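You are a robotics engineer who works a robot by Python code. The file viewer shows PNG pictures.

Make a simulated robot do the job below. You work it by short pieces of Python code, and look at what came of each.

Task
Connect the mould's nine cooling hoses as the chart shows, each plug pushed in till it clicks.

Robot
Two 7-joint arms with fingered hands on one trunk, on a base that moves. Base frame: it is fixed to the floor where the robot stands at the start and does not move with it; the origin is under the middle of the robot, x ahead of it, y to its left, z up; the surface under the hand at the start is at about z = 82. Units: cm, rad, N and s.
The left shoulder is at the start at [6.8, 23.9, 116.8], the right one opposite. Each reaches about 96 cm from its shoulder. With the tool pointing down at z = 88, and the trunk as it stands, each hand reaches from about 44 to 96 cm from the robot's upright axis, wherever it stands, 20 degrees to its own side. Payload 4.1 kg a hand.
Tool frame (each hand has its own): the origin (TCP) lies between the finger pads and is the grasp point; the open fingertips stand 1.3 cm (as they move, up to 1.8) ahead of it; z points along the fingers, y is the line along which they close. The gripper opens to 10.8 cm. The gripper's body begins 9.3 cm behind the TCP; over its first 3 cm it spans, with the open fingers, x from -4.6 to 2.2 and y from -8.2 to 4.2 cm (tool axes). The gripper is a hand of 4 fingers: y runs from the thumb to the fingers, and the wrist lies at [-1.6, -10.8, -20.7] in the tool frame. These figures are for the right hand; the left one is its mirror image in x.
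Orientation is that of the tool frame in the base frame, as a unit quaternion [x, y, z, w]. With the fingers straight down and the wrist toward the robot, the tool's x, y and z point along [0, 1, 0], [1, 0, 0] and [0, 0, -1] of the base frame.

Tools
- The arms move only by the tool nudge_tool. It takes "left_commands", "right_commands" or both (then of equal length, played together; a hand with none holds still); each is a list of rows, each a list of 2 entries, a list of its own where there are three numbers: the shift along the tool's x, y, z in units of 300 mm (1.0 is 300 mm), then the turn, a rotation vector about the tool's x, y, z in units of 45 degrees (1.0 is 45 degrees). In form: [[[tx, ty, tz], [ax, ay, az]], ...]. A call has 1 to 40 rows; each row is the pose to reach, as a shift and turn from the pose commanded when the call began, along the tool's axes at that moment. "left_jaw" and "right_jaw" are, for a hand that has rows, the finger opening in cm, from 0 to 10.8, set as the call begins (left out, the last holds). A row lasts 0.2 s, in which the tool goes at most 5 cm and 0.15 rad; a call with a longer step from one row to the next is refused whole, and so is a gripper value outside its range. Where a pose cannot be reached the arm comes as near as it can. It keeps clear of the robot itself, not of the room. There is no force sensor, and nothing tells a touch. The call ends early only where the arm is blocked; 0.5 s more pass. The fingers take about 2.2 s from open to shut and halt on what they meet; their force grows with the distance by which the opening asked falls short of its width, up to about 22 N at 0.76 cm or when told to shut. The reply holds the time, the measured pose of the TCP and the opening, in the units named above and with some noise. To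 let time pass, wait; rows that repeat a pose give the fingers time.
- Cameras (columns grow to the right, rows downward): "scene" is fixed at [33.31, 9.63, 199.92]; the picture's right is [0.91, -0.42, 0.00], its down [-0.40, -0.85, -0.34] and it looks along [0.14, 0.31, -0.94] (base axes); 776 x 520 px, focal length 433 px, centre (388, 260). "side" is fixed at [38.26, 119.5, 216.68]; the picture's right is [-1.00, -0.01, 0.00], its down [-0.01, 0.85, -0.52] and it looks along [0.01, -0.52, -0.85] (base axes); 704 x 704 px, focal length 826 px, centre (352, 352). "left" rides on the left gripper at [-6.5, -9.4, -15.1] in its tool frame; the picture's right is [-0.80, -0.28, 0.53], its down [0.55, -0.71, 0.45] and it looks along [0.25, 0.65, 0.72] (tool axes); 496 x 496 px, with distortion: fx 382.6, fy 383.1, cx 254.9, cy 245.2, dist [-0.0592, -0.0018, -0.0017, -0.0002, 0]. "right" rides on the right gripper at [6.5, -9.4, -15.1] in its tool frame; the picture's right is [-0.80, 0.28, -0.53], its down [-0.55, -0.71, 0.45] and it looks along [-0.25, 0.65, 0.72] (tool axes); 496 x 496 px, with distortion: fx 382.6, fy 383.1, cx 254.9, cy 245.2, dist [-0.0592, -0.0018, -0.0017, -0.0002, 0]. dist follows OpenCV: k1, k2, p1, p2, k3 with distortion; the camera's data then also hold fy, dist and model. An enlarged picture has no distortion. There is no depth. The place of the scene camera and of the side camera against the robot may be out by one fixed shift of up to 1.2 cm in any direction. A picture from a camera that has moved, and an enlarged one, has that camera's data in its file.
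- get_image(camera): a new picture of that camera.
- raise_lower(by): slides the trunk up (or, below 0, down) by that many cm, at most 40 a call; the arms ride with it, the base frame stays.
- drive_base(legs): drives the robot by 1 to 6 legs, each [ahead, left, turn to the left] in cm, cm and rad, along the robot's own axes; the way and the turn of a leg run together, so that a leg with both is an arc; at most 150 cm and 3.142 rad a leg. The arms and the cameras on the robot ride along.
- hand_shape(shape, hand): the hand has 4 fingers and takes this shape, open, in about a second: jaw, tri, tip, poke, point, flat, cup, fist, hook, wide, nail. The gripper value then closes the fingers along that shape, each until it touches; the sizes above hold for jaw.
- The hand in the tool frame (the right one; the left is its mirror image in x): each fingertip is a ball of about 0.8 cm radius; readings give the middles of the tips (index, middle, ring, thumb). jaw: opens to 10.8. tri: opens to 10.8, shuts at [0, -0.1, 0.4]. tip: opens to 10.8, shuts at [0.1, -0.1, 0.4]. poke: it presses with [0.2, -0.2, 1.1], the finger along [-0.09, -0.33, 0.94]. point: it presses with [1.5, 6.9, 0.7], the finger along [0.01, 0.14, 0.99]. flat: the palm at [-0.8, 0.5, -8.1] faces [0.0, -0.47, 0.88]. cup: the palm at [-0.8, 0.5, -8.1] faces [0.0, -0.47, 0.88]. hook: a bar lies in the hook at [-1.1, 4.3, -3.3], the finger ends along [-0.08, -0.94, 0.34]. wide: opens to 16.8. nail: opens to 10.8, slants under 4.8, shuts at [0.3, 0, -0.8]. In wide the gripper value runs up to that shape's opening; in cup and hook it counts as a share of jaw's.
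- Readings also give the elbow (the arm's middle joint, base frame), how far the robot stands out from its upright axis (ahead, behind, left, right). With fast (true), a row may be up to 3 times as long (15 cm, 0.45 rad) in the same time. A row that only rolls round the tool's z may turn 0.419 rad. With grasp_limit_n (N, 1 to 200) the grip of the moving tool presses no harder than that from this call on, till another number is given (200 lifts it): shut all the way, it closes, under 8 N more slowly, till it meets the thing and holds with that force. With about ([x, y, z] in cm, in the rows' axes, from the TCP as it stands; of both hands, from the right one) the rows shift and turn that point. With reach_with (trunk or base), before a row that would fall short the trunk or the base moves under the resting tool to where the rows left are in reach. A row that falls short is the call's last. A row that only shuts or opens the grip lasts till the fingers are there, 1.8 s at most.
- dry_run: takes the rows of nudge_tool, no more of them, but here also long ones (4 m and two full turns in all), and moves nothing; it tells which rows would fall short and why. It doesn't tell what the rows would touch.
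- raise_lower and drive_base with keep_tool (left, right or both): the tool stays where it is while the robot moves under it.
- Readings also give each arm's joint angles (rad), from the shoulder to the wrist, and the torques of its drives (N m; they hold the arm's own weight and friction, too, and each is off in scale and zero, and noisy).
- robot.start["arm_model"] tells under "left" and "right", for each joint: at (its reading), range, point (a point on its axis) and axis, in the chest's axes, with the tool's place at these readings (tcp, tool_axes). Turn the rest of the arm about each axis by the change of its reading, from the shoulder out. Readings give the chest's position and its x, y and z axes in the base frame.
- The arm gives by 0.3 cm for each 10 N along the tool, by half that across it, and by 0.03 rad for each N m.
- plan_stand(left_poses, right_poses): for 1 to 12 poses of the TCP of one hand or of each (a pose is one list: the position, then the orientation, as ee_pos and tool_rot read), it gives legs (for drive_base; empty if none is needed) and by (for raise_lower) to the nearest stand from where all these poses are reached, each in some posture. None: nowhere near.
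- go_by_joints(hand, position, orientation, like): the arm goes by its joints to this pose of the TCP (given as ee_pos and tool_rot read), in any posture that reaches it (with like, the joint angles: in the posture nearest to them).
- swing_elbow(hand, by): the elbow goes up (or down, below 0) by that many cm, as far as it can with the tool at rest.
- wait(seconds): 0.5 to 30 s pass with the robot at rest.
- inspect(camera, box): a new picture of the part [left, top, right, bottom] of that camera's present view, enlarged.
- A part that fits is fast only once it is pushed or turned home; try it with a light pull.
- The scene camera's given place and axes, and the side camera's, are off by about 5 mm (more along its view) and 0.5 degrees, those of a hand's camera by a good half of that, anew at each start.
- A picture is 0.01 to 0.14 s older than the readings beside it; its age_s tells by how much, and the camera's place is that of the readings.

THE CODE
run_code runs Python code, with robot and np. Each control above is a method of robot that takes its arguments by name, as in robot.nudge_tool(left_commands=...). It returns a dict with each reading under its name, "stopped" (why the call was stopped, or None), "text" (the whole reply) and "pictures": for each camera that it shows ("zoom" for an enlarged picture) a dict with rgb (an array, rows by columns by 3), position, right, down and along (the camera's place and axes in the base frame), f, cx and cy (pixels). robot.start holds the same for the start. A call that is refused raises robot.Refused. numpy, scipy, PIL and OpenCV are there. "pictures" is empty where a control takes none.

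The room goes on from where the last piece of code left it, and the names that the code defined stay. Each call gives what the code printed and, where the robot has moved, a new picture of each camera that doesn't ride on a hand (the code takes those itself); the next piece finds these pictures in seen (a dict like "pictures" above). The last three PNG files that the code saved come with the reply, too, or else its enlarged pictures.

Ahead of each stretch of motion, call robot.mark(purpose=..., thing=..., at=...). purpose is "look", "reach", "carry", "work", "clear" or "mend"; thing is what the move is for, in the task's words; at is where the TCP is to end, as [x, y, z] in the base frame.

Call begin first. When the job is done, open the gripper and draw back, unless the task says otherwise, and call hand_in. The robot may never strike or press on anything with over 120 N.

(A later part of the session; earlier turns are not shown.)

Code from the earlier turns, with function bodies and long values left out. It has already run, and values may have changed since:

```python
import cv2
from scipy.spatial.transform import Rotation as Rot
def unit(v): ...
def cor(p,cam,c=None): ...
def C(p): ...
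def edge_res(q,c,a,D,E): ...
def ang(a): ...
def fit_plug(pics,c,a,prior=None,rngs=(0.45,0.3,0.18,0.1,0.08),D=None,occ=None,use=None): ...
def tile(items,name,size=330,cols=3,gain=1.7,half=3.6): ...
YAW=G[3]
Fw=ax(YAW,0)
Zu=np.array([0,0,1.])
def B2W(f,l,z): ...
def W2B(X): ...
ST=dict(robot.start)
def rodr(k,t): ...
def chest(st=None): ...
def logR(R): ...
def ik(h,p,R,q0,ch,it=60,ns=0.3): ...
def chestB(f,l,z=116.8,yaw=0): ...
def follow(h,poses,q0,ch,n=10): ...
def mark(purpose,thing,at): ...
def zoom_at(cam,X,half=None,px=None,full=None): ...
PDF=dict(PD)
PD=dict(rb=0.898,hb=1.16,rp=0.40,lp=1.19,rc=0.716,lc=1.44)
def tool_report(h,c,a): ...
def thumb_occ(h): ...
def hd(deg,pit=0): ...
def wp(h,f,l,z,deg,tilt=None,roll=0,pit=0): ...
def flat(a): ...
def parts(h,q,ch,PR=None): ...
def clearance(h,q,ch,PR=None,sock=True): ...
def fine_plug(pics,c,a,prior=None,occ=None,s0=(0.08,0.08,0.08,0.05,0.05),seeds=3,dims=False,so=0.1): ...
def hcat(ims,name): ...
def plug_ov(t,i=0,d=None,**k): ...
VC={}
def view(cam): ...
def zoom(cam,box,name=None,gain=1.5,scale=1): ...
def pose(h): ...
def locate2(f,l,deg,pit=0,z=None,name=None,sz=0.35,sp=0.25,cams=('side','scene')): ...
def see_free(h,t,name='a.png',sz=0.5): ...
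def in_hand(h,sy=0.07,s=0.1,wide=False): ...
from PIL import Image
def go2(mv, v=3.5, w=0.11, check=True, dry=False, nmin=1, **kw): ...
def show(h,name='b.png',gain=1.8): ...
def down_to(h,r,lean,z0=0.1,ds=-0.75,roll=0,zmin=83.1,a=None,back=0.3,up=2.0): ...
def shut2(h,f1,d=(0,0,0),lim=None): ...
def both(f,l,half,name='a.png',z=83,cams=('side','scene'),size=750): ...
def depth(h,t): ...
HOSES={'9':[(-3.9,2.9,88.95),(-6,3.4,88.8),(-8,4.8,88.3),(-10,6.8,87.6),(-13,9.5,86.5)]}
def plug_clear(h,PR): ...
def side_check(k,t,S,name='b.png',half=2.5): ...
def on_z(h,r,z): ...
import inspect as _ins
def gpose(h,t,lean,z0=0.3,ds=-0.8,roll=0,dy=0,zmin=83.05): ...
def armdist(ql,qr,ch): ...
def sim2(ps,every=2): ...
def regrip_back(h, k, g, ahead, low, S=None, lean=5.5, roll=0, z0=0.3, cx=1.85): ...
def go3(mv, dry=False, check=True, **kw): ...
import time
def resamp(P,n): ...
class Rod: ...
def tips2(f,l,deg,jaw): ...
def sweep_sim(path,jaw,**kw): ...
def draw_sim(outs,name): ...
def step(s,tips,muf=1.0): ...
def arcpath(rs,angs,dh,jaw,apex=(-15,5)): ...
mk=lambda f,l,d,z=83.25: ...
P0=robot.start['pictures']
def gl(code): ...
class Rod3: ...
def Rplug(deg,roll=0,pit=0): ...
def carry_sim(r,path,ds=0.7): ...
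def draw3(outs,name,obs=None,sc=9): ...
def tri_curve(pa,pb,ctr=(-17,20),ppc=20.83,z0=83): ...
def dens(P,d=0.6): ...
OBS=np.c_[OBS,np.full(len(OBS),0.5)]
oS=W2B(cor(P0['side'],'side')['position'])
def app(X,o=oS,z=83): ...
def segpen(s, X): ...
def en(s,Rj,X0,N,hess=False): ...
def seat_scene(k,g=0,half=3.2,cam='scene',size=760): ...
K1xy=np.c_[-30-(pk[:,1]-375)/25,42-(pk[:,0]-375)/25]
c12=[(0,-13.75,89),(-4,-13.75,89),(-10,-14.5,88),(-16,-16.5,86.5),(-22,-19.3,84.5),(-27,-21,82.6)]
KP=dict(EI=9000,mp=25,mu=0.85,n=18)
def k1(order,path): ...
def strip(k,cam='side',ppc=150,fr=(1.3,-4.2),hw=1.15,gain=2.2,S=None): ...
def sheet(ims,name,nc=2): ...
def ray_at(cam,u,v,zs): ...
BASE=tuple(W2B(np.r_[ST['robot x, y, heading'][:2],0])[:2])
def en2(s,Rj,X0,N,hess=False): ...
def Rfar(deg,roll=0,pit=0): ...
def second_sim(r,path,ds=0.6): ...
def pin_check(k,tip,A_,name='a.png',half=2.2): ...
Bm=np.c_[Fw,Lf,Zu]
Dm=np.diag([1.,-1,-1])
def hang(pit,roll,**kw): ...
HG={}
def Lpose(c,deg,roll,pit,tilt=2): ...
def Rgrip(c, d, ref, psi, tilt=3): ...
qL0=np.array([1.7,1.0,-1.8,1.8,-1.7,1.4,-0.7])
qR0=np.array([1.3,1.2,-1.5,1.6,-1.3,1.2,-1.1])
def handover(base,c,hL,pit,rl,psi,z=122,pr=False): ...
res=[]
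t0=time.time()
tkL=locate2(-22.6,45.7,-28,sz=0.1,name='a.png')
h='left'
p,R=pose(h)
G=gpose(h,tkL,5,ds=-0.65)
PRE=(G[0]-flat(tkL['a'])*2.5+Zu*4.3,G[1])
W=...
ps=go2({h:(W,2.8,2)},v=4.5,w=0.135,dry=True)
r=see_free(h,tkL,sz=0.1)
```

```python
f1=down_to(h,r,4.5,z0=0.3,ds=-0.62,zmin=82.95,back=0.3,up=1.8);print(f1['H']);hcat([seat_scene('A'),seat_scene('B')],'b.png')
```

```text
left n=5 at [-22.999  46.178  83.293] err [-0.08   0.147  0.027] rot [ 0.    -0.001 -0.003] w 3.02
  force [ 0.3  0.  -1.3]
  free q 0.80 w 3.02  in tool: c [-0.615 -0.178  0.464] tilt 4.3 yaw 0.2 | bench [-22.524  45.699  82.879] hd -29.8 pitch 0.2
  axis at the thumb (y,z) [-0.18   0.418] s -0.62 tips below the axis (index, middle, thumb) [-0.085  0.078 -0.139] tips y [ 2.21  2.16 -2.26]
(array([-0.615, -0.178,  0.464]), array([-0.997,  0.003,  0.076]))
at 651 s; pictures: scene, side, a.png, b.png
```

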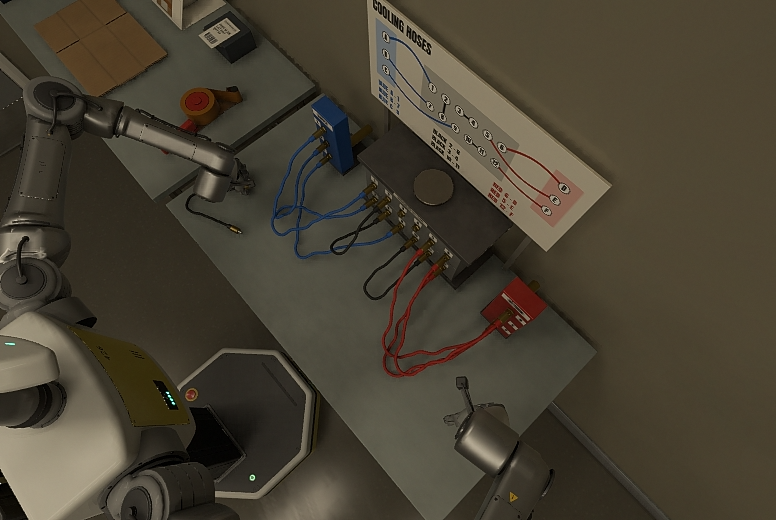

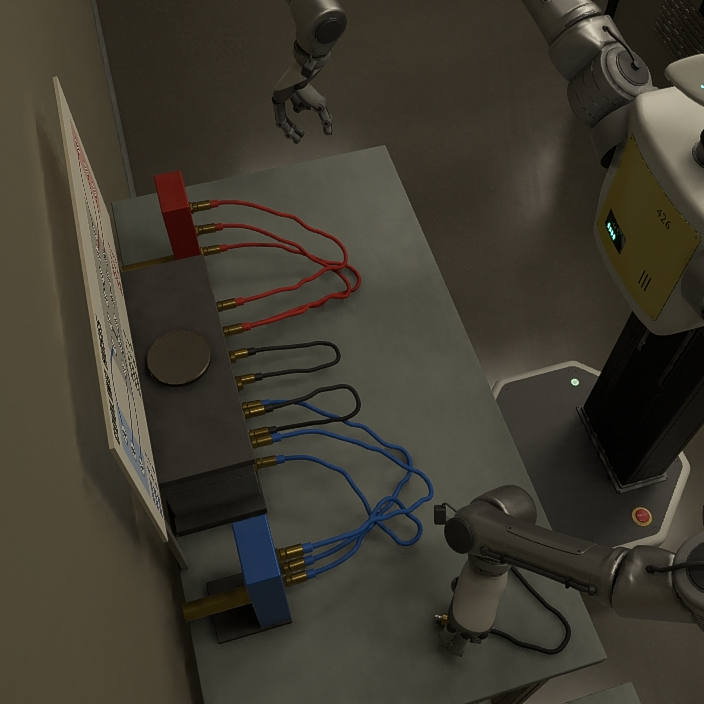

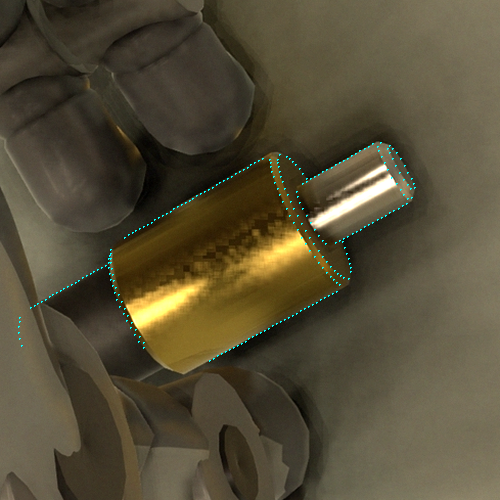

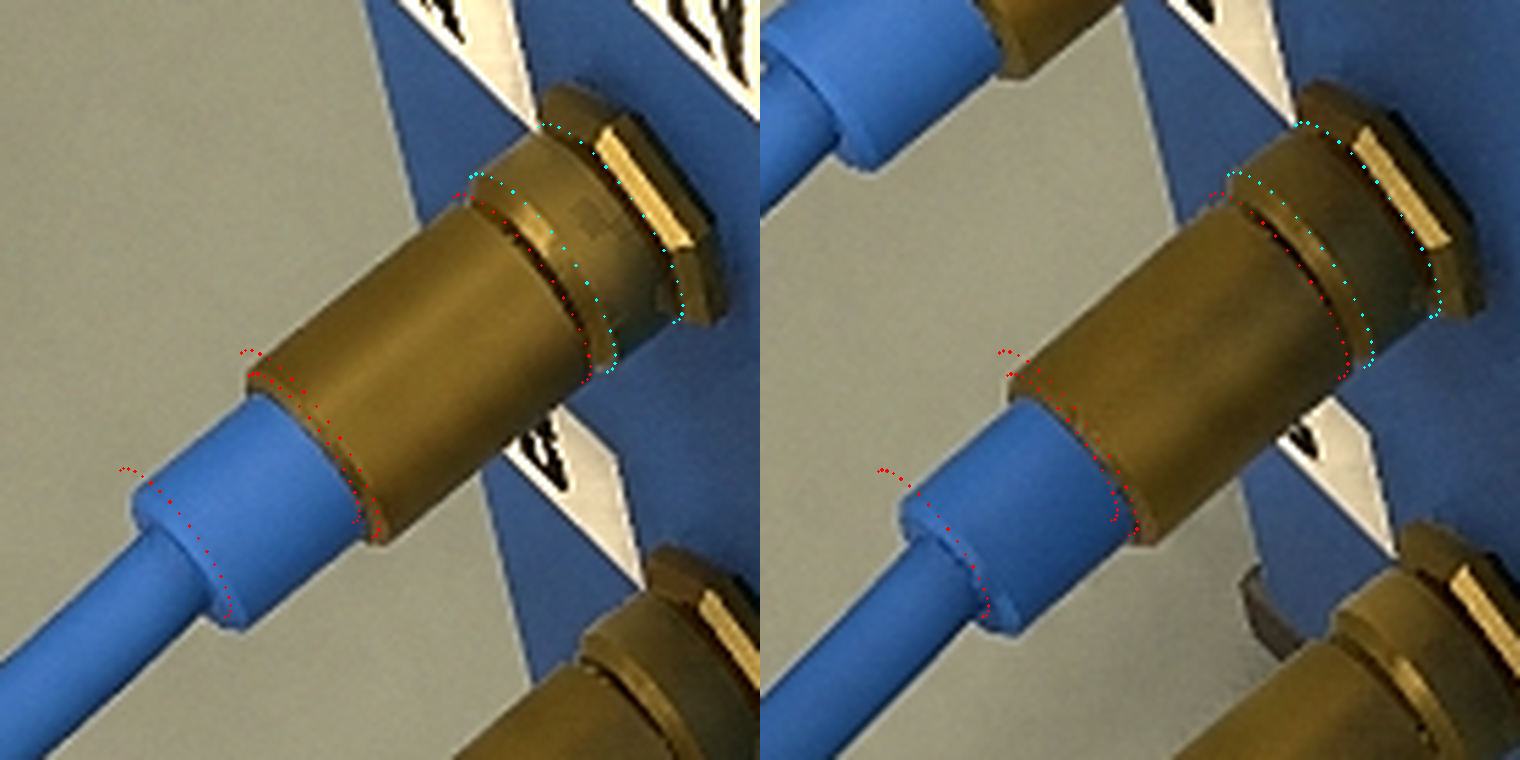

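```python
t=shut2(h,f1,d=(0.05,0.0,0.22),lim=200)
```

```text
shut: force [ 0.   0.7 -0.3] [[-0.89, 1.34, 0.35], [0.95, 1.16, 0.35], [2.73, -0.69, -6.51], [-0.01, -1.43, 0.31]]
  t 653.1 held q 0.82 K 0.03 w 1.33  in tool: c [-0.746 -0.109  0.323] tilt 4.6 yaw 0.8 | bench [-22.429  45.629  82.801] hd -29.1 pitch -0.2
  tips below the axis [0.015 0.164 0.046]
at 653 s; pictures: scene, side, a.png
```

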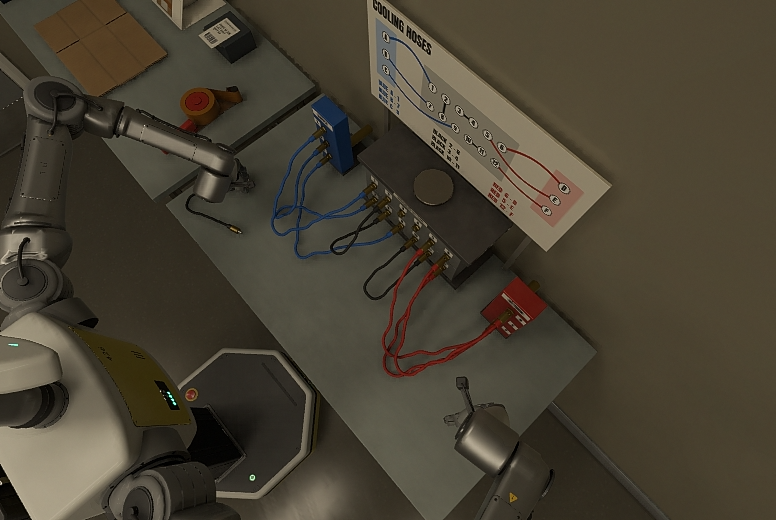

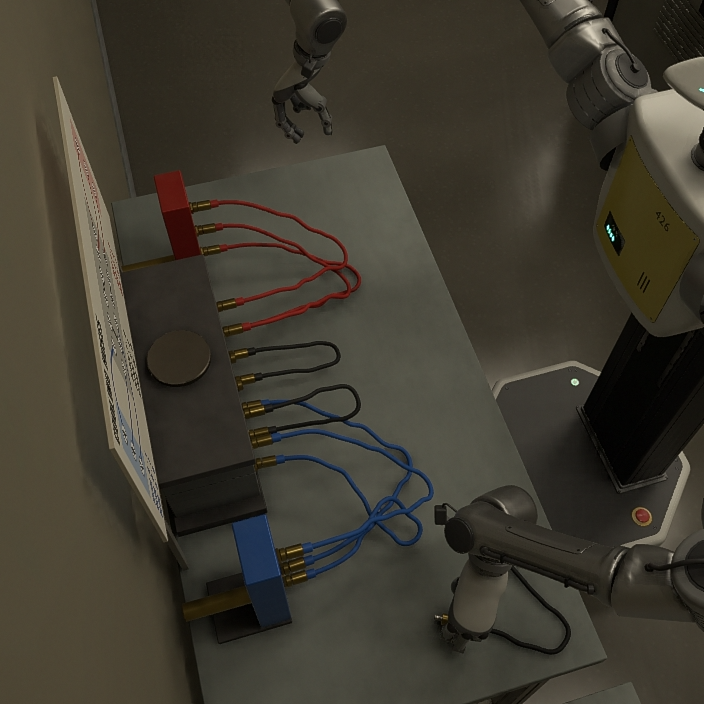

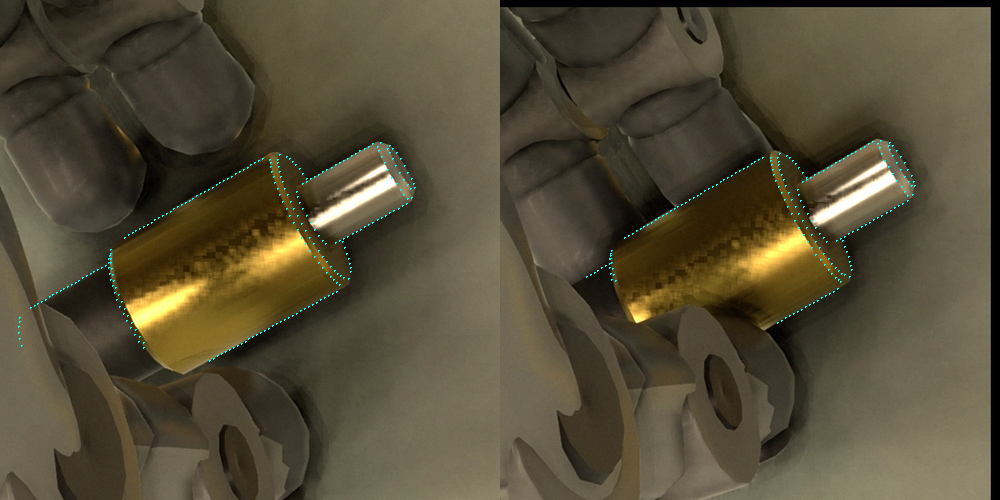

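```python
oSc=W2B(cor(P0['scene'],'scene')['position']);print(oS,oSc)
def los(X,o,qs,ch):
    d=B2W(*o)-X;d/=np.linalg.norm(d);best=(99,)
    for k_,q in qs.items():
        for nm,(P_,r_) in parts(k_,q,ch).items():
            v=P_-X;s_=np.maximum(v@d,0);ds=np.linalg.norm(v-s_[:,None]*d,axis=1)-r_
            if ds.min()<best[0]: best=(round(float(ds.min()),1),k_[0]+nm)
    return best
HG[0,45]=hang(0,45);HG[0,35]=hang(0,35)
for c,hL,rl,psi in[((-24.5,6.6,117),10,45,30),((-24.5,-2,117),10,45,30),((-24.5,14,117),10,45,30),((-20,6,117),10,45,45),((-28,0,115),15,45,45),((-28,0,115),15,35,45)]:
    o_=handover(BASE,np.array(c,float),hL,0,rl,psi);ch=chestB(*BASE,122);X=B2W(*o_['cf']);PRs=(o_['PR'][0]-o_['PR'][1][:,2]*10,o_['PR'][1]);qs=ik('right',*PRs,o_['qr'],ch,30)[0]
    print(c,hL,rl,psi,'mg %.2f %.2f'%(o_['ml'],o_['mr']),o_['cf'].round(0),'standoff',[los(X,o,dict(left=o_['ql'],right=qs),ch) for o in(oS,oSc)],'at grip',[los(X,o,dict(left=o_['ql'],right=o_['qr']),ch) for o in(oS,oSc)])
pk1=[(-22.4,45.6,82.9,-29,0,0),(-22.6,45.4,88,-29,0,0),(-24,42,102,-25,12,0),(-25,27,114,-10,30,0),(-24.5,6.6,117,10,45,0)]
r3=Rod3(K1xy,**KP);r3.obs=np.c_[dens(HOSES['A']),np.full(len(dens(HOSES['A'])),0.5)];draw3([carry_sim(r3,pk1,ds=0.5)],'a.png',np.r_[OBS,r3.obs])
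```

```text
[  1.883  72.384 216.794] [-35.159 -31.059 200.11 ]
(-24.5, 6.6, 117) 10 45 30 mg 0.67 0.71 [-29.  -6. 104.] standoff [(1.2, 'lhand'), (7.2, 'rj7')] at grip [(1.2, 'lhand'), (1.5, 'rj7')]
(-24.5, -2, 117) 10 45 30 mg 0.68 0.62 [-29. -15. 104.] standoff [(1.1, 'lhand'), (8.8, 'rhand')] at grip [(1.1, 'lhand'), (2.6, 'rj7')]
(-24.5, 14, 117) 10 45 30 mg 0.65 0.75 [-29.   1. 104.] standoff [(-0.4, 'lcam'), (5.7, 'rj7')] at grip [(-0.4, 'lcam'), (0.7, 'rj7')]
(-20, 6, 117) 10 45 45 mg 0.65 0.73 [-25.  -7. 104.] standoff [(0.3, 'lhand'), (9.7, 'rhand')] at grip [(0.3, 'lhand'), (2.8, 'rhand')]
(-28, 0, 115) 15 45 45 mg 0.69 0.57 [-32. -13. 102.] standoff [(1.8, 'lcam'), (10.7, 'rhand')] at grip [(1.8, 'lcam'), (3.0, 'rhand')]
(-28, 0, 115) 15 35 45 mg 0.60 0.57 [-32. -13. 101.] standoff [(2.9, 'lhand'), (11.2, 'rhand')] at grip [(2.9, 'lhand'), (3.0, 'rhand')]
free plug [-29.1  -6.4 103.7] hd -36 min f -42.2
at 653 s; pictures: a.png
```

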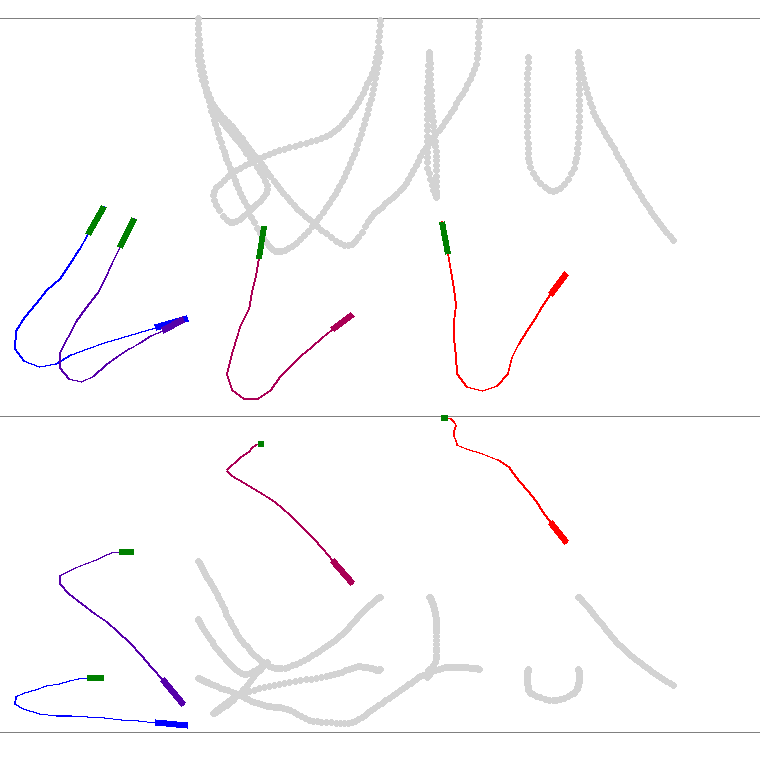

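```python
HG[0,38]=hang(0,38);cH=np.array([-25,3,116.]);o_=handover(BASE,cH,12,0,38,40);print(o_['cf'],o_['ml'],o_['mr'])
PRs=(o_['PR'][0]-o_['PR'][1][:,2]*11-o_['PR'][1][:,0]*1.5,o_['PR'][1]);p,R=pose('left')
WL=[(p+Zu*3,R),Lpose((-23,44.5,93),-28,4,0,4),Lpose((-24,41,103),-24,12,0,4),Lpose((-25,26,113.5),-8,26,0,4),Lpose(cH,12,38,0,4)]
mv={'left':(WL,None,0,3.6,0.12),'right':([PRs],2.8,5,3.6,0.135)}
ps=go3(mv,dry=True);sim2(ps,3)
```

```text
[-29.265  -9.584 102.053] 0.6081935308548017 0.6381662310749181
21 rows: every row is in reach
left fingertips at the last pose, as now bent (base frame): [[32.0, 46.0, 115.1], [30.5, 44.9, 115.2], [27.3, 46.2, 121.6], [32.3, 43.6, 116.9]]
right fingertips at the last pose, as now bent (base frame): [[29.9, 20.9, 105.9], [28.7, 21.4, 107.1], [30.6, 17.8, 113.6], [33.5, 23.8, 110.8]]
0  left [-23.   46.1  84.5] e0.00 mg0.56 hand:('bench', 4.3) right [-24.3 -41.9 105.5] e0.00 mg0.40 hand:('return', 20.7) (70.5, 'cam', 'cam')
3  left [-23.6  44.9  94. ] e0.00 mg0.55 hand:('bench', 13.7) right [-24.3 -41.9 105.5] e0.00 mg0.40 hand:('return', 20.7) (66.9, 'wrist', 'cam')
6  left [-24.6  41.3 103.7] e0.00 mg0.54 hand:('things2', 20.4) right [-25.  -39.9 105.7] e0.00 mg0.39 hand:('return', 21.0) (61.8, 'wrist', 'cam')
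9  left [-25.4  33.6 110.6] e0.00 mg0.40 hand:('supply', 24.5) right [-26.8 -35.  106.4] e0.00 mg0.37 hand:('return', 22.7) (56.2, 'wrist', 'cam')
12  left [-25.7  23.9 114.2] e0.00 mg0.37 hand:('supply', 26.2) right [-28.6 -30.  107. ] e0.00 mg0.35 cam:('return', 23.4) (49.4, 'wrist', 'wrist')
15  left [-25.8  13.6 115.6] e0.00 mg0.43 hand:('plate', 27.7) right [-30.3 -25.1 107.7] e0.00 mg0.32 cam:('return', 22.9) (40.9, 'wrist', 'wrist')
18  left [-25.8   4.3 116.1] e0.00 mg0.50 hand:('plate', 28.2) right [-32.1 -20.1 108.3] e0.00 mg0.30 hand:('bench', 24.1) (29.7, 'hand', 'hand')
20  left [-25.8   3.2 116.1] e0.00 mg0.51 hand:('plate', 28.3) right [-32.7 -18.5 108.5] e0.00 mg0.29 hand:('bench', 24.3) (27.7, 'hand', 'hand')
at 653 s; pictures: scene, side
```

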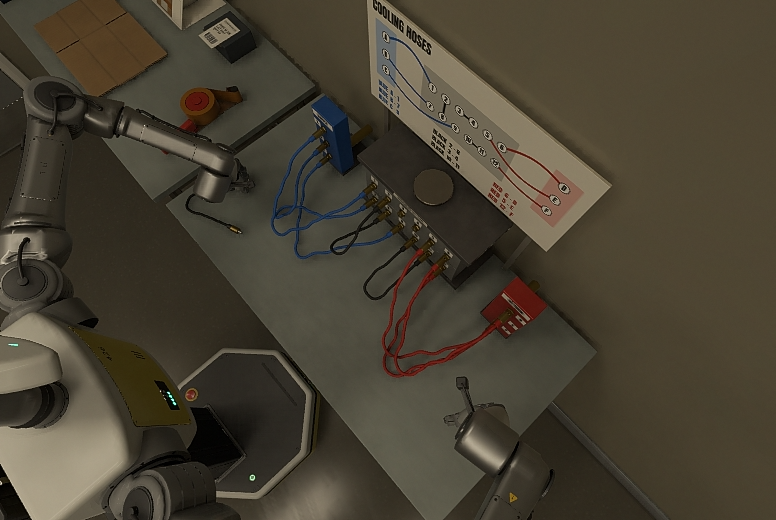

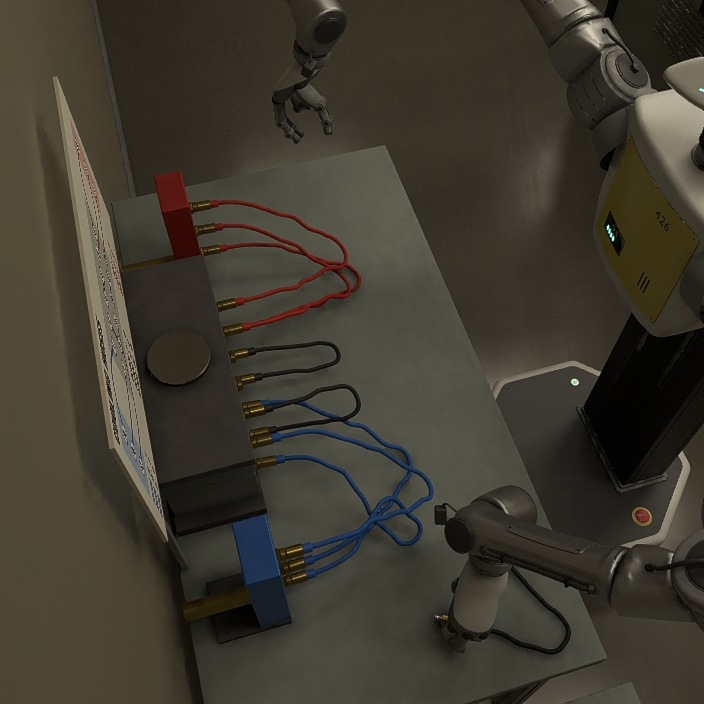

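```python
mark('carry','black hose 3-4 to the middle, for both hands',WL[-1][0])
go3(mv,check=False)
t=in_hand('left');depth('left',t);show('right');both(-28,-4,16,z=103,name='a.png');hcat([t['ov']],'c.png')
```

```text
left n=21 at [-25.756   3.117 116.297] err [ 0.07  -0.055  0.186] rot [-0.002 -0.005 -0.003] w 1.23
right n=21 at [-32.451 -18.118 108.773] err [0.24  0.343 0.232] rot [-0.     0.004  0.   ] w 2.72
  t 658.5 held q 0.83 K 0.05 w 1.23  in tool: c [-0.789 -0.149  0.233] tilt -3.7 yaw -1.7 | bench [-24.923   3.06  116.253] hd 15.3 pitch 7.3
  tips below the axis [0.113 0.004 0.026] [[-0.88, 1.28, 0.34], [0.95, 1.16, 0.35], [-0.01, -1.43, 0.31]]
at 662 s; pictures: scene, side, b.png, a.png, c.png
```

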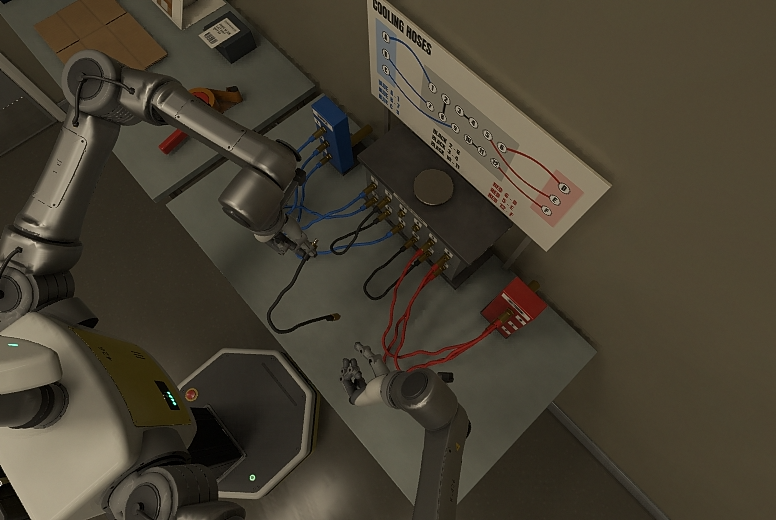

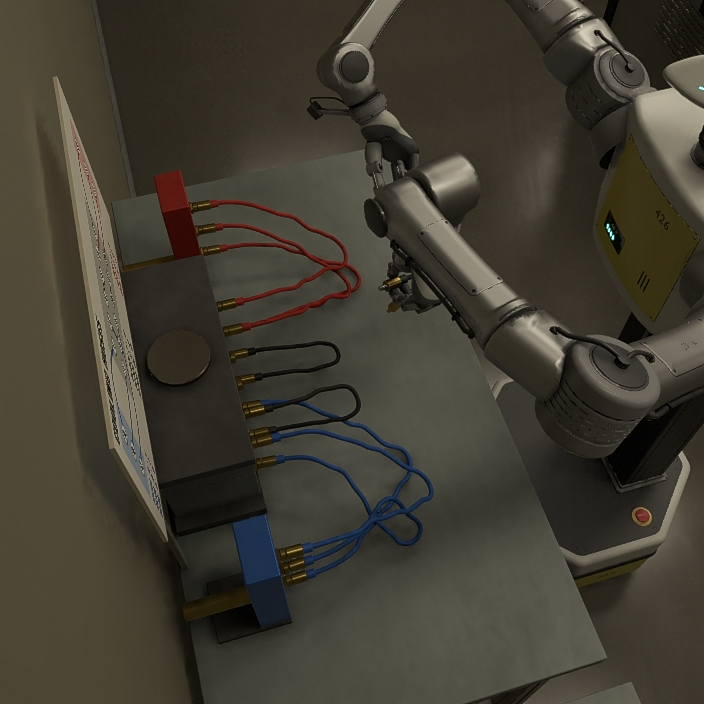

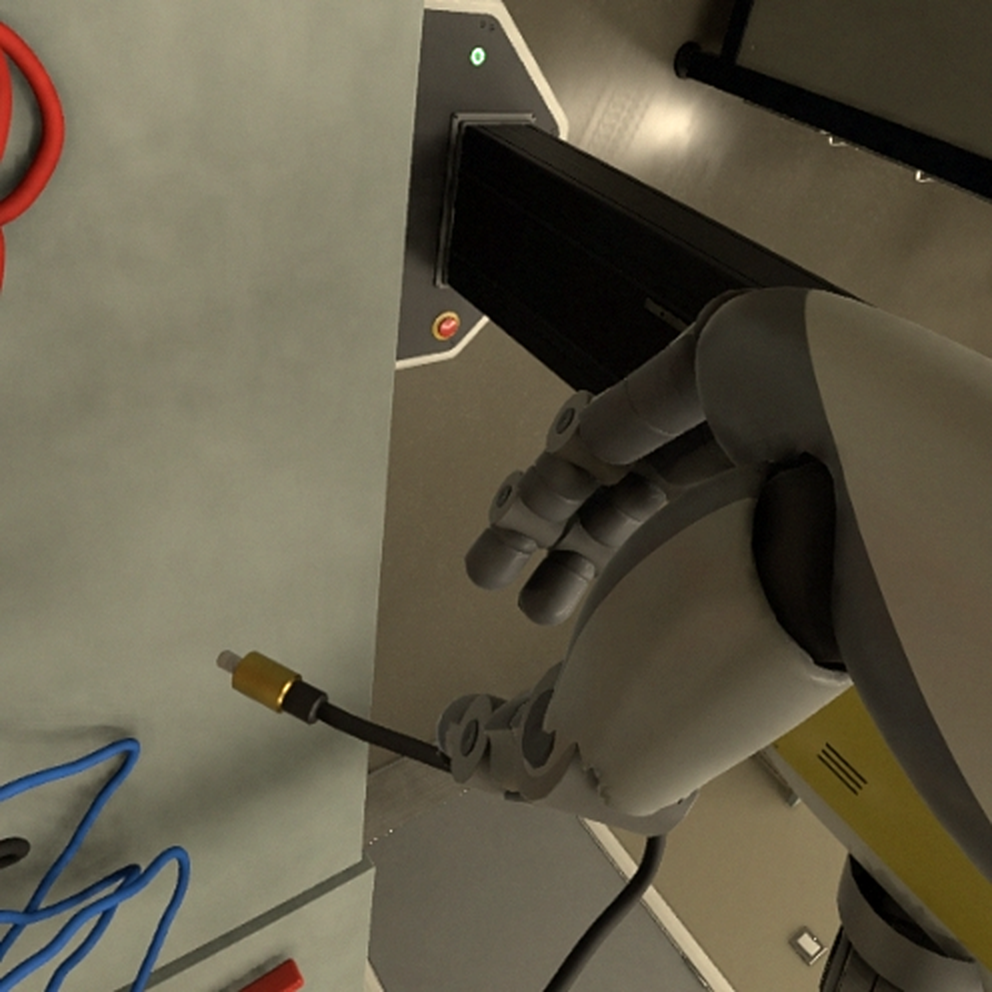

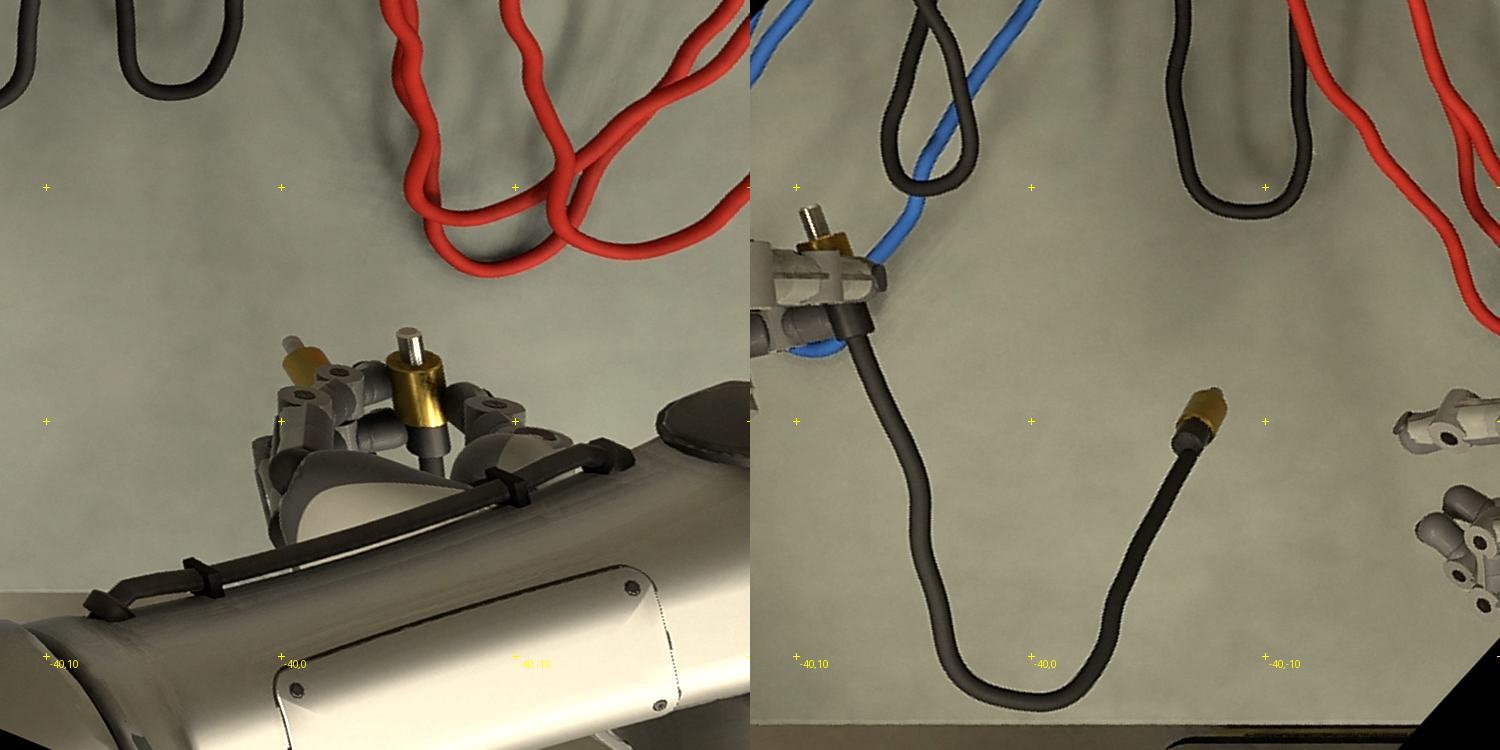

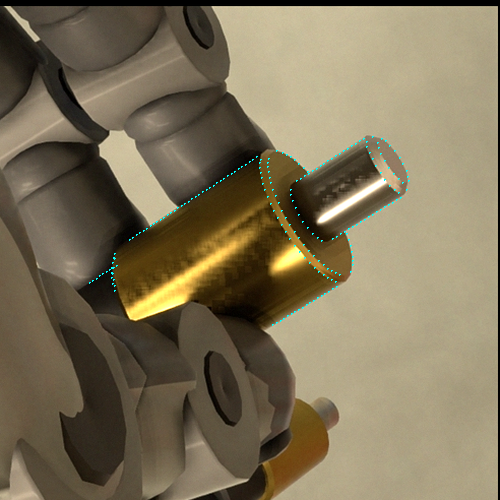

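```python
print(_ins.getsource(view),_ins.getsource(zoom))
def blob(V,box):
    a=V['rgb'][box[1]:box[3],box[0]:box[2]].astype(float);mk_=(a[...,0]>1.9*a[...,2])&(a[...,1]>1.4*a[...,2])&(a[...,0]>30);y,x=np.nonzero(mk_);return np.array([x.mean()+box[0],y.mean()+box[1]]).round(1),len(x)
for i in range(8):
    r_=robot.get_image(camera='right');print(r_.get('time_s'),blob(r_['pictures']['right'],(70,290,200,400)))
```

```text
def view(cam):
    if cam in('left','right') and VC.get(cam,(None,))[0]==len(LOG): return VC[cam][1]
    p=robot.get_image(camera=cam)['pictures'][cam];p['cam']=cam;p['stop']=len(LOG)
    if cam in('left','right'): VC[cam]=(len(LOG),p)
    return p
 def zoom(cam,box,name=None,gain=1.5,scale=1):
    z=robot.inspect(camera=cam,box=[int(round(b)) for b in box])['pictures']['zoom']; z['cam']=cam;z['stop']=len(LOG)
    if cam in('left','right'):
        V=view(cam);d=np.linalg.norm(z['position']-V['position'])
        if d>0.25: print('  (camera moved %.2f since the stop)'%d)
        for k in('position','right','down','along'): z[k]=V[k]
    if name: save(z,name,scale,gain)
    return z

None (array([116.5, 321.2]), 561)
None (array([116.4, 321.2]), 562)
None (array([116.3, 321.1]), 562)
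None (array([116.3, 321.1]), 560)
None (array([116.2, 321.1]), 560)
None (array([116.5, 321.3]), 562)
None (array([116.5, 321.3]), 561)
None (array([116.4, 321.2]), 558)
at 664 s; pictures: none, as the robot has not moved
```

```python
VC.clear();V=view('right')
def rayof(p_,u,v):
    q=C(p_);d=q['along']+q['right']*(u-q['cx'])/q['f']+q['down']*(v-q['cy'])/q['f'];return q['position'],unit(d)
X0=B2W(-29.5,-7,101);zr=zoom('right',[66,271,166,371]);zs=zoom_at('scene',X0,half=6)
def cen(z):
    a=z['rgb'].astype(float);mk_=(a[...,0]>1.9*a[...,2])&(a[...,1]>1.4*a[...,2])&(a[...,0]>25);n_,lab,st,cs=cv2.connectedComponentsWithStats(mk_.astype(np.uint8));H_,W_=mk_.shape
    j=min([i for i in range(1,n_) if st[i,4]>150],key=lambda i:np.hypot(cs[i,0]-W_/2,cs[i,1]-H_/2));return cs[j]+0.5
def tri2(*rs):
    A_=sum(np.eye(3)-np.outer(d,d) for o,d in rs);b=sum((np.eye(3)-np.outer(d,d))@o for o,d in rs);X=np.linalg.solve(A_,b);return X,[round(float(np.linalg.norm(np.cross(X-o,d))),2) for o,d in rs]
X0,e_=tri2(rayof(zr,*cen(zr)),rayof(zs,*cen(zs)));print(W2B(X0),e_)
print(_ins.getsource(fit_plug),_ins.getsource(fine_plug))
pics=[zoom_at('right',X0,half=4),zoom_at('scene',X0,half=4),zoom_at('side',X0,half=4)];tile([(p_,X0,hd(-30,-50)) for p_ in pics],'a.png',size=520,half=4)
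```

```text
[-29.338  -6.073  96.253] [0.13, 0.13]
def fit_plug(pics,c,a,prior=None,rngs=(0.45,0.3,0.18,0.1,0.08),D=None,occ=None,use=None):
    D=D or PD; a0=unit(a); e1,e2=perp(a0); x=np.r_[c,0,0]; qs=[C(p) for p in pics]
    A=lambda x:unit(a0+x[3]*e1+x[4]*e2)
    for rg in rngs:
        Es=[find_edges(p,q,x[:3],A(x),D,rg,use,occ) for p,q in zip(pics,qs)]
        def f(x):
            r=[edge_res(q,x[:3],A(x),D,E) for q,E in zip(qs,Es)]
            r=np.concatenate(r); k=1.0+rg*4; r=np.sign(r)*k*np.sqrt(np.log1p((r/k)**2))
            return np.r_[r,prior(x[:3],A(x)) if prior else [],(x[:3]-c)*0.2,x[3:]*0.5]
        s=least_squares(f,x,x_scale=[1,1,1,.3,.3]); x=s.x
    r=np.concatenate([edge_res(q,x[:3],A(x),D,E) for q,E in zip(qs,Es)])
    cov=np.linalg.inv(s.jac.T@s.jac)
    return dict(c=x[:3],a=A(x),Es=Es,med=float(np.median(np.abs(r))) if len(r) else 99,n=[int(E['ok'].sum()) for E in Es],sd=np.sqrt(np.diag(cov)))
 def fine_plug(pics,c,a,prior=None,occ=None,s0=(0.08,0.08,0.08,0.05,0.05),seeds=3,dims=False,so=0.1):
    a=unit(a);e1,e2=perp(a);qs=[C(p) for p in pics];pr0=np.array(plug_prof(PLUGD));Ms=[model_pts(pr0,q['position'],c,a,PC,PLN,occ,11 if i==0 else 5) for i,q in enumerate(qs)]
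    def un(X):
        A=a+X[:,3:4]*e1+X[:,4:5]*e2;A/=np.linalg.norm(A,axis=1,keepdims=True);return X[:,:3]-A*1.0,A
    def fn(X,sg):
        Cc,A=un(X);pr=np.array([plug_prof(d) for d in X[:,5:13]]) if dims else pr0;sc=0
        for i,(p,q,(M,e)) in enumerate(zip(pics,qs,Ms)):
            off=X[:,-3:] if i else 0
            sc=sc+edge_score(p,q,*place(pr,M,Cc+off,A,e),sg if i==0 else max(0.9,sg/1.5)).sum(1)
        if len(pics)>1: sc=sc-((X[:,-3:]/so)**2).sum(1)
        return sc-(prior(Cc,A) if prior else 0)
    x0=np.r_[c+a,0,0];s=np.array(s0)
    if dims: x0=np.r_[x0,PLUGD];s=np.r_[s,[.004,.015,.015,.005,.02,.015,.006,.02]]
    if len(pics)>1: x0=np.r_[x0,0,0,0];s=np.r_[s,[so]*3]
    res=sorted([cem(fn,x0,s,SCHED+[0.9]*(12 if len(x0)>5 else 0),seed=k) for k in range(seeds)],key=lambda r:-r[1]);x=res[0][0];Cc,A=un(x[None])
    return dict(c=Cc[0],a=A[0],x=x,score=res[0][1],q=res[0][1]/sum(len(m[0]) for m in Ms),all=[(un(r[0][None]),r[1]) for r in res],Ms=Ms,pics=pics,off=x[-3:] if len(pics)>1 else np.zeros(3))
at 664 s; pictures: a.png
```

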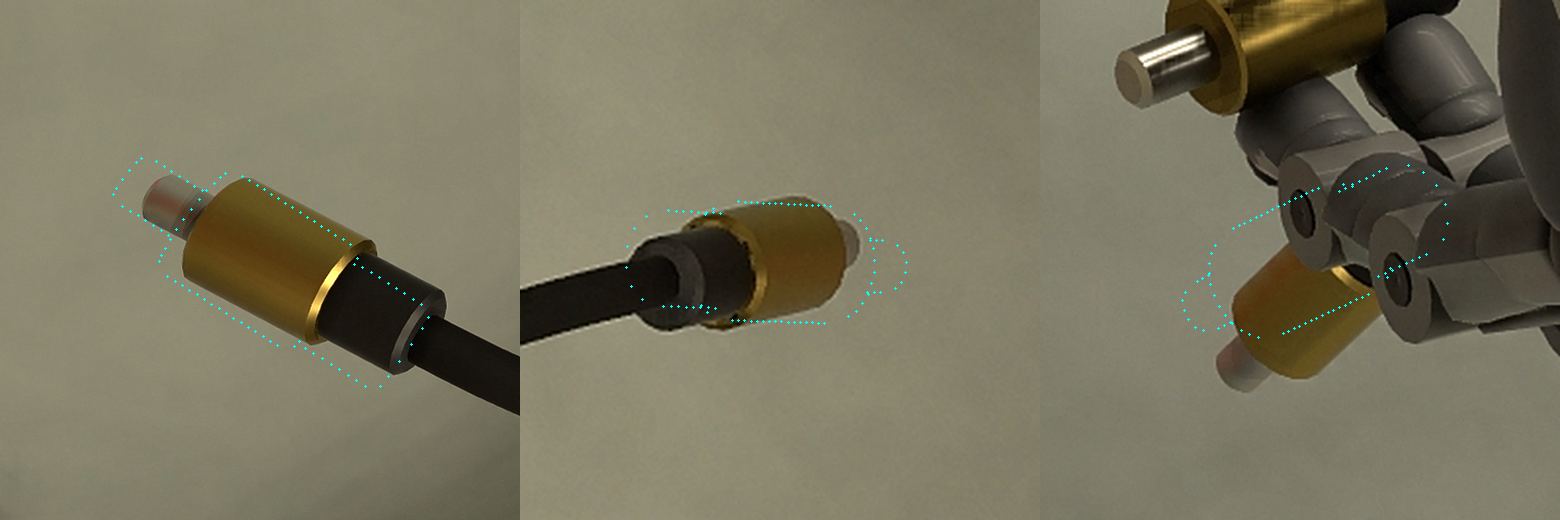

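```python
pics=[zoom_at('right',X0,half=4.5),zoom_at('scene',X0,half=4.5),zoom_at('side',X0,half=4.5)];best=None
for dz in(0,-0.7,-1.4):
    for hd_,pt in((-15,-60),(-5,-62),(-20,-55)):
        c0=X0+rayof(zs,*cen(zs))[1]*-dz
        t_=fit_plug(pics,c0,hd(hd_,pt),rngs=(0.6,0.4,0.25,0.15,0.1),D=PDF)
        t_['inl']=[int((np.abs(edge_res(C(p_),t_['c'],t_['a'],PDF,E_)/E_['w'][E_['ok']])<1.0).sum()) for p_,E_ in zip(pics,t_['Es'])]
        print(W2B(t_['c']).round(2),np.degrees(ang(t_['a'])[0]-YAW).round(1),np.degrees(ang(t_['a'])[1]).round(1),t_['inl'])
        if best is None or sum(t_['inl'])>sum(best['inl']): best=t_
tk=best;tile([(p_,tk['c'],tk['a']) for p_ in pics],'a.png',size=520,half=3.5)
```

```text
[-29.68  -5.7   96.1 ] -7.4 -57.3 [62, 33, 14]
[-29.68  -5.7   96.1 ] -7.4 -57.3 [62, 34, 14]
[-29.68  -5.7   96.1 ] -7.5 -57.3 [61, 32, 14]
[-29.68  -5.7   96.1 ] -7.6 -57.3 [62, 35, 12]
[-29.68  -5.7   96.1 ] -7.4 -57.3 [62, 32, 14]
[-29.68  -5.7   96.1 ] -7.8 -57.1 [63, 33, 12]
[-29.68  -5.7   96.1 ] -7.4 -57.3 [62, 33, 14]
[-29.68  -5.71  96.1 ] -6.8 -57.6 [60, 39, 15]
[-29.69  -5.69  96.09] -9.0 -56.6 [61, 21, 18]
at 664 s; pictures: a.png
```

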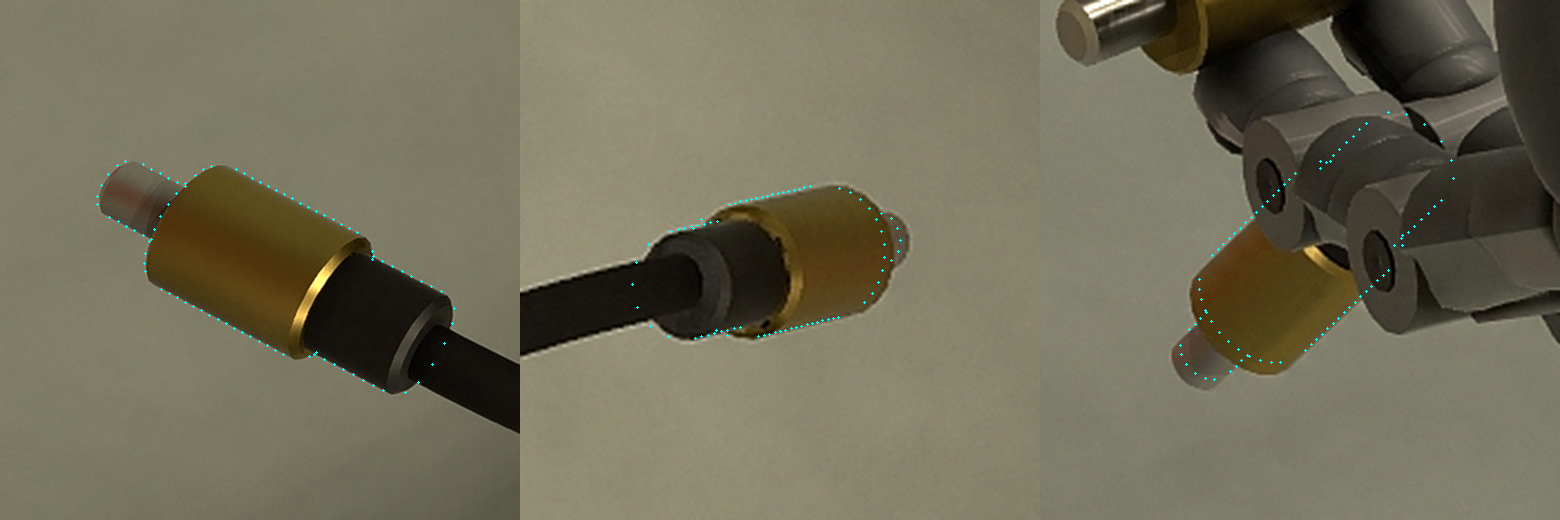

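```python
tL=t;cL=W2B(tL['c']);bestk=None
for EI,mp in((9000,25),(6000,25),(4500,25),(9000,50),(7000,45),(5500,35),(9000,70)):
    X,Rf=hang(7.3,38,EI=EI,mp=mp);Q=Rot.from_euler('Z',15.3,degrees=True).as_matrix();X=X@Q.T+cL;Rf=Q@Rf;cf=X[-1]-Rf[:,0]*1.2;e=Rot.from_matrix(Rf).as_euler('ZYX',degrees=True)
    print(EI,mp,cf.round(1),'hd %.0f pitch %.0f'%(e[0],-e[1]),'top',Rf[:,2].round(2),'apex f',X[:,0].min().round(1));er=np.linalg.norm(cf-W2B(tk['c']))
    if bestk is None or er<bestk[0]: bestk=(er,EI,mp,Rf)
dk=Bm.T@tk['a'];top=bestk[3][:,2];top=unit(top-dk*(top@dk));print(bestk[:3],dk,top)
c6=[(-3.8,-13.75,97),(-10,-14.8,95.5),(-16,-17.5,92),(-22,-22,88.5),(-25,-27,87)];HOSES['6']=c6;HOSES['12']=c12[1:]
ch=chest();qL=np.array(ST['left_joint angles']);qR=np.array(ST['right_joint angles'])
for dz in(0,6):
    for psi in(-20,0,20,40):
        PR=Rgrip(W2B(tk['c'])+[0,0,dz],dk,top,psi);q,e,mg,ps_,w_=follow('right',[PR],qR,ch);c=clearance('right',q,ch)
        print(dz,psi,'z axis',(Bm.T@PR[1][:,2]).round(2),'e %.3f mg %.2f'%(e,mg),q.round(1),'elbow',W2B(ps_[3]).round(0),{k_:v_ for k_,v_ in c.items() if v_[1]<8},'cam',W2B(PR[0]+PR[1]@[6.5,-9.4,-15.1]).round(0),plug_clear('right',PR),armdist(qL,q,ch))
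```

```text
9000 25 [-28.4 -10.1 101. ] hd -33 pitch -38 top [ 0.29 -0.61  0.74] apex f -41.1
6000 25 [-29.9  -8.3  96.2] hd -37 pitch -50 top [ 0.17 -0.83  0.53] apex f -40.6
4500 25 [-30.8  -6.9  93.1] hd -41 pitch -58 top [ 0.   -0.92  0.38] apex f -39.8
9000 50 [-31.1  -7.1  95. ] hd -36 pitch -58 top [ 0.24 -0.87  0.44] apex f -40.8
7000 45 [-31.5  -6.4  93.3] hd -38 pitch -61 top [ 0.12 -0.92  0.36] apex f -40.3
5500 35 [-31.3  -6.3  92.8] hd -40 pitch -61 top [ 0.04 -0.94  0.35] apex f -40.0
9000 70 [-32.2  -5.5  92.4] hd -39 pitch -66 top [ 0.1  -0.95  0.3 ] apex f -40.2
(np.float64(2.2680011793742008), 9000, 50) [ 0.533 -0.063 -0.844] [ 0.344 -0.895  0.284]
0 -20 z axis [-0.56  0.69 -0.47] e 0.000 mg 0.29 [ 1.5  0.8 -1.8  1.3 -0.7  1.7 -0.8] elbow [-34. -35. 124.] {'wrist': ('plate', 7.1)} cam [-12. -10. 102.] {} (16.9, 'hand', 'wrist')
0 0 z axis [-0.32  0.89 -0.33] e 0.000 mg 0.52 [ 1.3  1.  -1.7  1.5 -0.6  1.5 -0.7] elbow [-38. -42. 121.] {} cam [-14. -16. 101.] {} (21.0, 'hand', 'j7')
0 20 z axis [-0.03  0.99 -0.16] e 0.000 mg 0.80 [ 1.1  1.1 -1.5  1.7 -0.5  1.2 -0.8] elbow [-44. -47. 118.] {} cam [-18. -21.  99.] {} (23.9, 'hand', 'hand')
0 40 z axis [0.26 0.96 0.03] e 0.000 mg 0.66 [ 0.9  1.2 -1.5  1.9 -0.3  0.9 -0.9] elbow [-49. -51. 115.] {} cam [-23. -23.  96.] {} (25.8, 'hand', 'hand')
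6 -20 z axis [-0.56  0.69 -0.47] e 0.000 mg 0.24 [ 1.6  0.8 -1.8  1.4 -0.6  1.8 -0.8] elbow [-34. -36. 128.] {} cam [-12. -10. 108.] {} (14.9, 'hand', 'j7')
6 0 z axis [-0.32  0.89 -0.33] e 0.000 mg 0.48 [ 1.4  1.  -1.6  1.6 -0.5  1.5 -0.7] elbow [-39. -43. 124.] {} cam [-14. -16. 107.] {} (18.2, 'hand', 'hand')
6 20 z axis [-0.03  0.99 -0.16] e 0.000 mg 0.77 [ 1.2  1.2 -1.5  1.7 -0.4  1.2 -0.7] elbow [-44. -48. 122.] {} cam [-18. -21. 105.] {} (20.4, 'hand', 'hand')
6 40 z axis [0.26 0.96 0.03] e 0.000 mg 0.57 [ 1.   1.3 -1.4  1.9 -0.3  0.9 -0.9] elbow [-49. -52. 119.] {} cam [-23. -23. 102.] {} (21.6, 'hand', 'hand')
at 664 s; pictures: none, as the robot has not moved
```

```python
h='right';psi=14;G=Rgrip(W2B(tk['c']),dk,top,psi,tilt=3);PRE=(G[0]-G[1][:,2]*4.3-G[1][:,0]*2.0,G[1])
ps=go2({h:([PRE],None,0)},dry=True);sim2(ps,3);print([plug_clear(h,P_) for P_ in ps[h]+[G]])
mark('reach','second plug of the black hose 3-4',G[0]);go2({h:([PRE],None,0)},check=False)
def air_fit(h,t,cams=('scene',),name='a.png'):
    zm=zoom_at(h,t['c'],half=3.8);occ=thumb_occ(h);best=None
    for dc in([0,0,0],[.4,0,0],[-.4,0,0],[0,.4,0],[0,-.4,0]):
        r=fit_plug([zm],t['c']+pose(h)[1]@np.array(dc,float),t['a'],prior=lambda c,a:np.r_[(c-t['c'])/0.8,(a-t['a'])/0.2],occ=occ,rngs=(0.45,0.3,0.18,0.1,0.06))
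        E=r['Es'][0];r['inl']=int((np.abs(edge_res(C(zm),r['c'],r['a'],PD,E)/E['w'][E['ok']])<1.0).sum())
        if best is None or r['inl']>best['inl']: best=r
    r=fine_plug([zm],best['c'],best['a'],occ=occ,seeds=3,s0=(.1,.1,.1,.05,.06))
    print('  seen q %.2f:'%r['q'],end='');tool_report(h,r['c'],r['a'])
    hcat([plug_ov(r,size=520,half=3.2)]+[overlay_plug(k,r) for k in cams],name);return r
def overlay_plug(cam,r,half=3.2,size=520):
    tile([(zoom_at(cam,r['c'],half=half+0.5),r['c'],r['a'])],'tmp.png',size=size,half=half);return Image.open('tmp.png').copy()
r=air_fit(h,tk,cams=('scene','side'));show(h)
```

```text
6 rows: every row is in reach
right fingertips at the last pose, as now bent (base frame): [[29.5, 30.0, 97.2], [28.6, 29.8, 98.7], [32.3, 25.4, 103.1], [32.3, 31.7, 100.3]]
0  right [-32.3 -17.3 107.9] e0.00 mg0.45 hand:('bench', 23.5) (27.1, 'hand', 'hand')
3  right [-31.1 -11.9 101.5] e0.00 mg0.48 hand:('bench', 16.7) (25.2, 'hand', 'hand')
5  right [-30.7  -9.9  99.3] e0.00 mg0.50 hand:('bench', 14.3) (24.9, 'hand', 'hand')
[{}, {}, {}, {}, {}, {}, {}]
right n=6 at [-30.708  -9.9    99.205] err [ 0.02  -0.008 -0.051] rot [ 0.002 -0.005  0.   ] w 2.72
  seen q 0.87:  in tool: c [ 2.257 -0.537  5.3  ] tilt 3.7 yaw -1.1 | bench [-29.655  -4.899  96.493] hd -4.9 pitch -56.4
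at 671 s; pictures: scene, side, tmp.png, a.png, b.png
```

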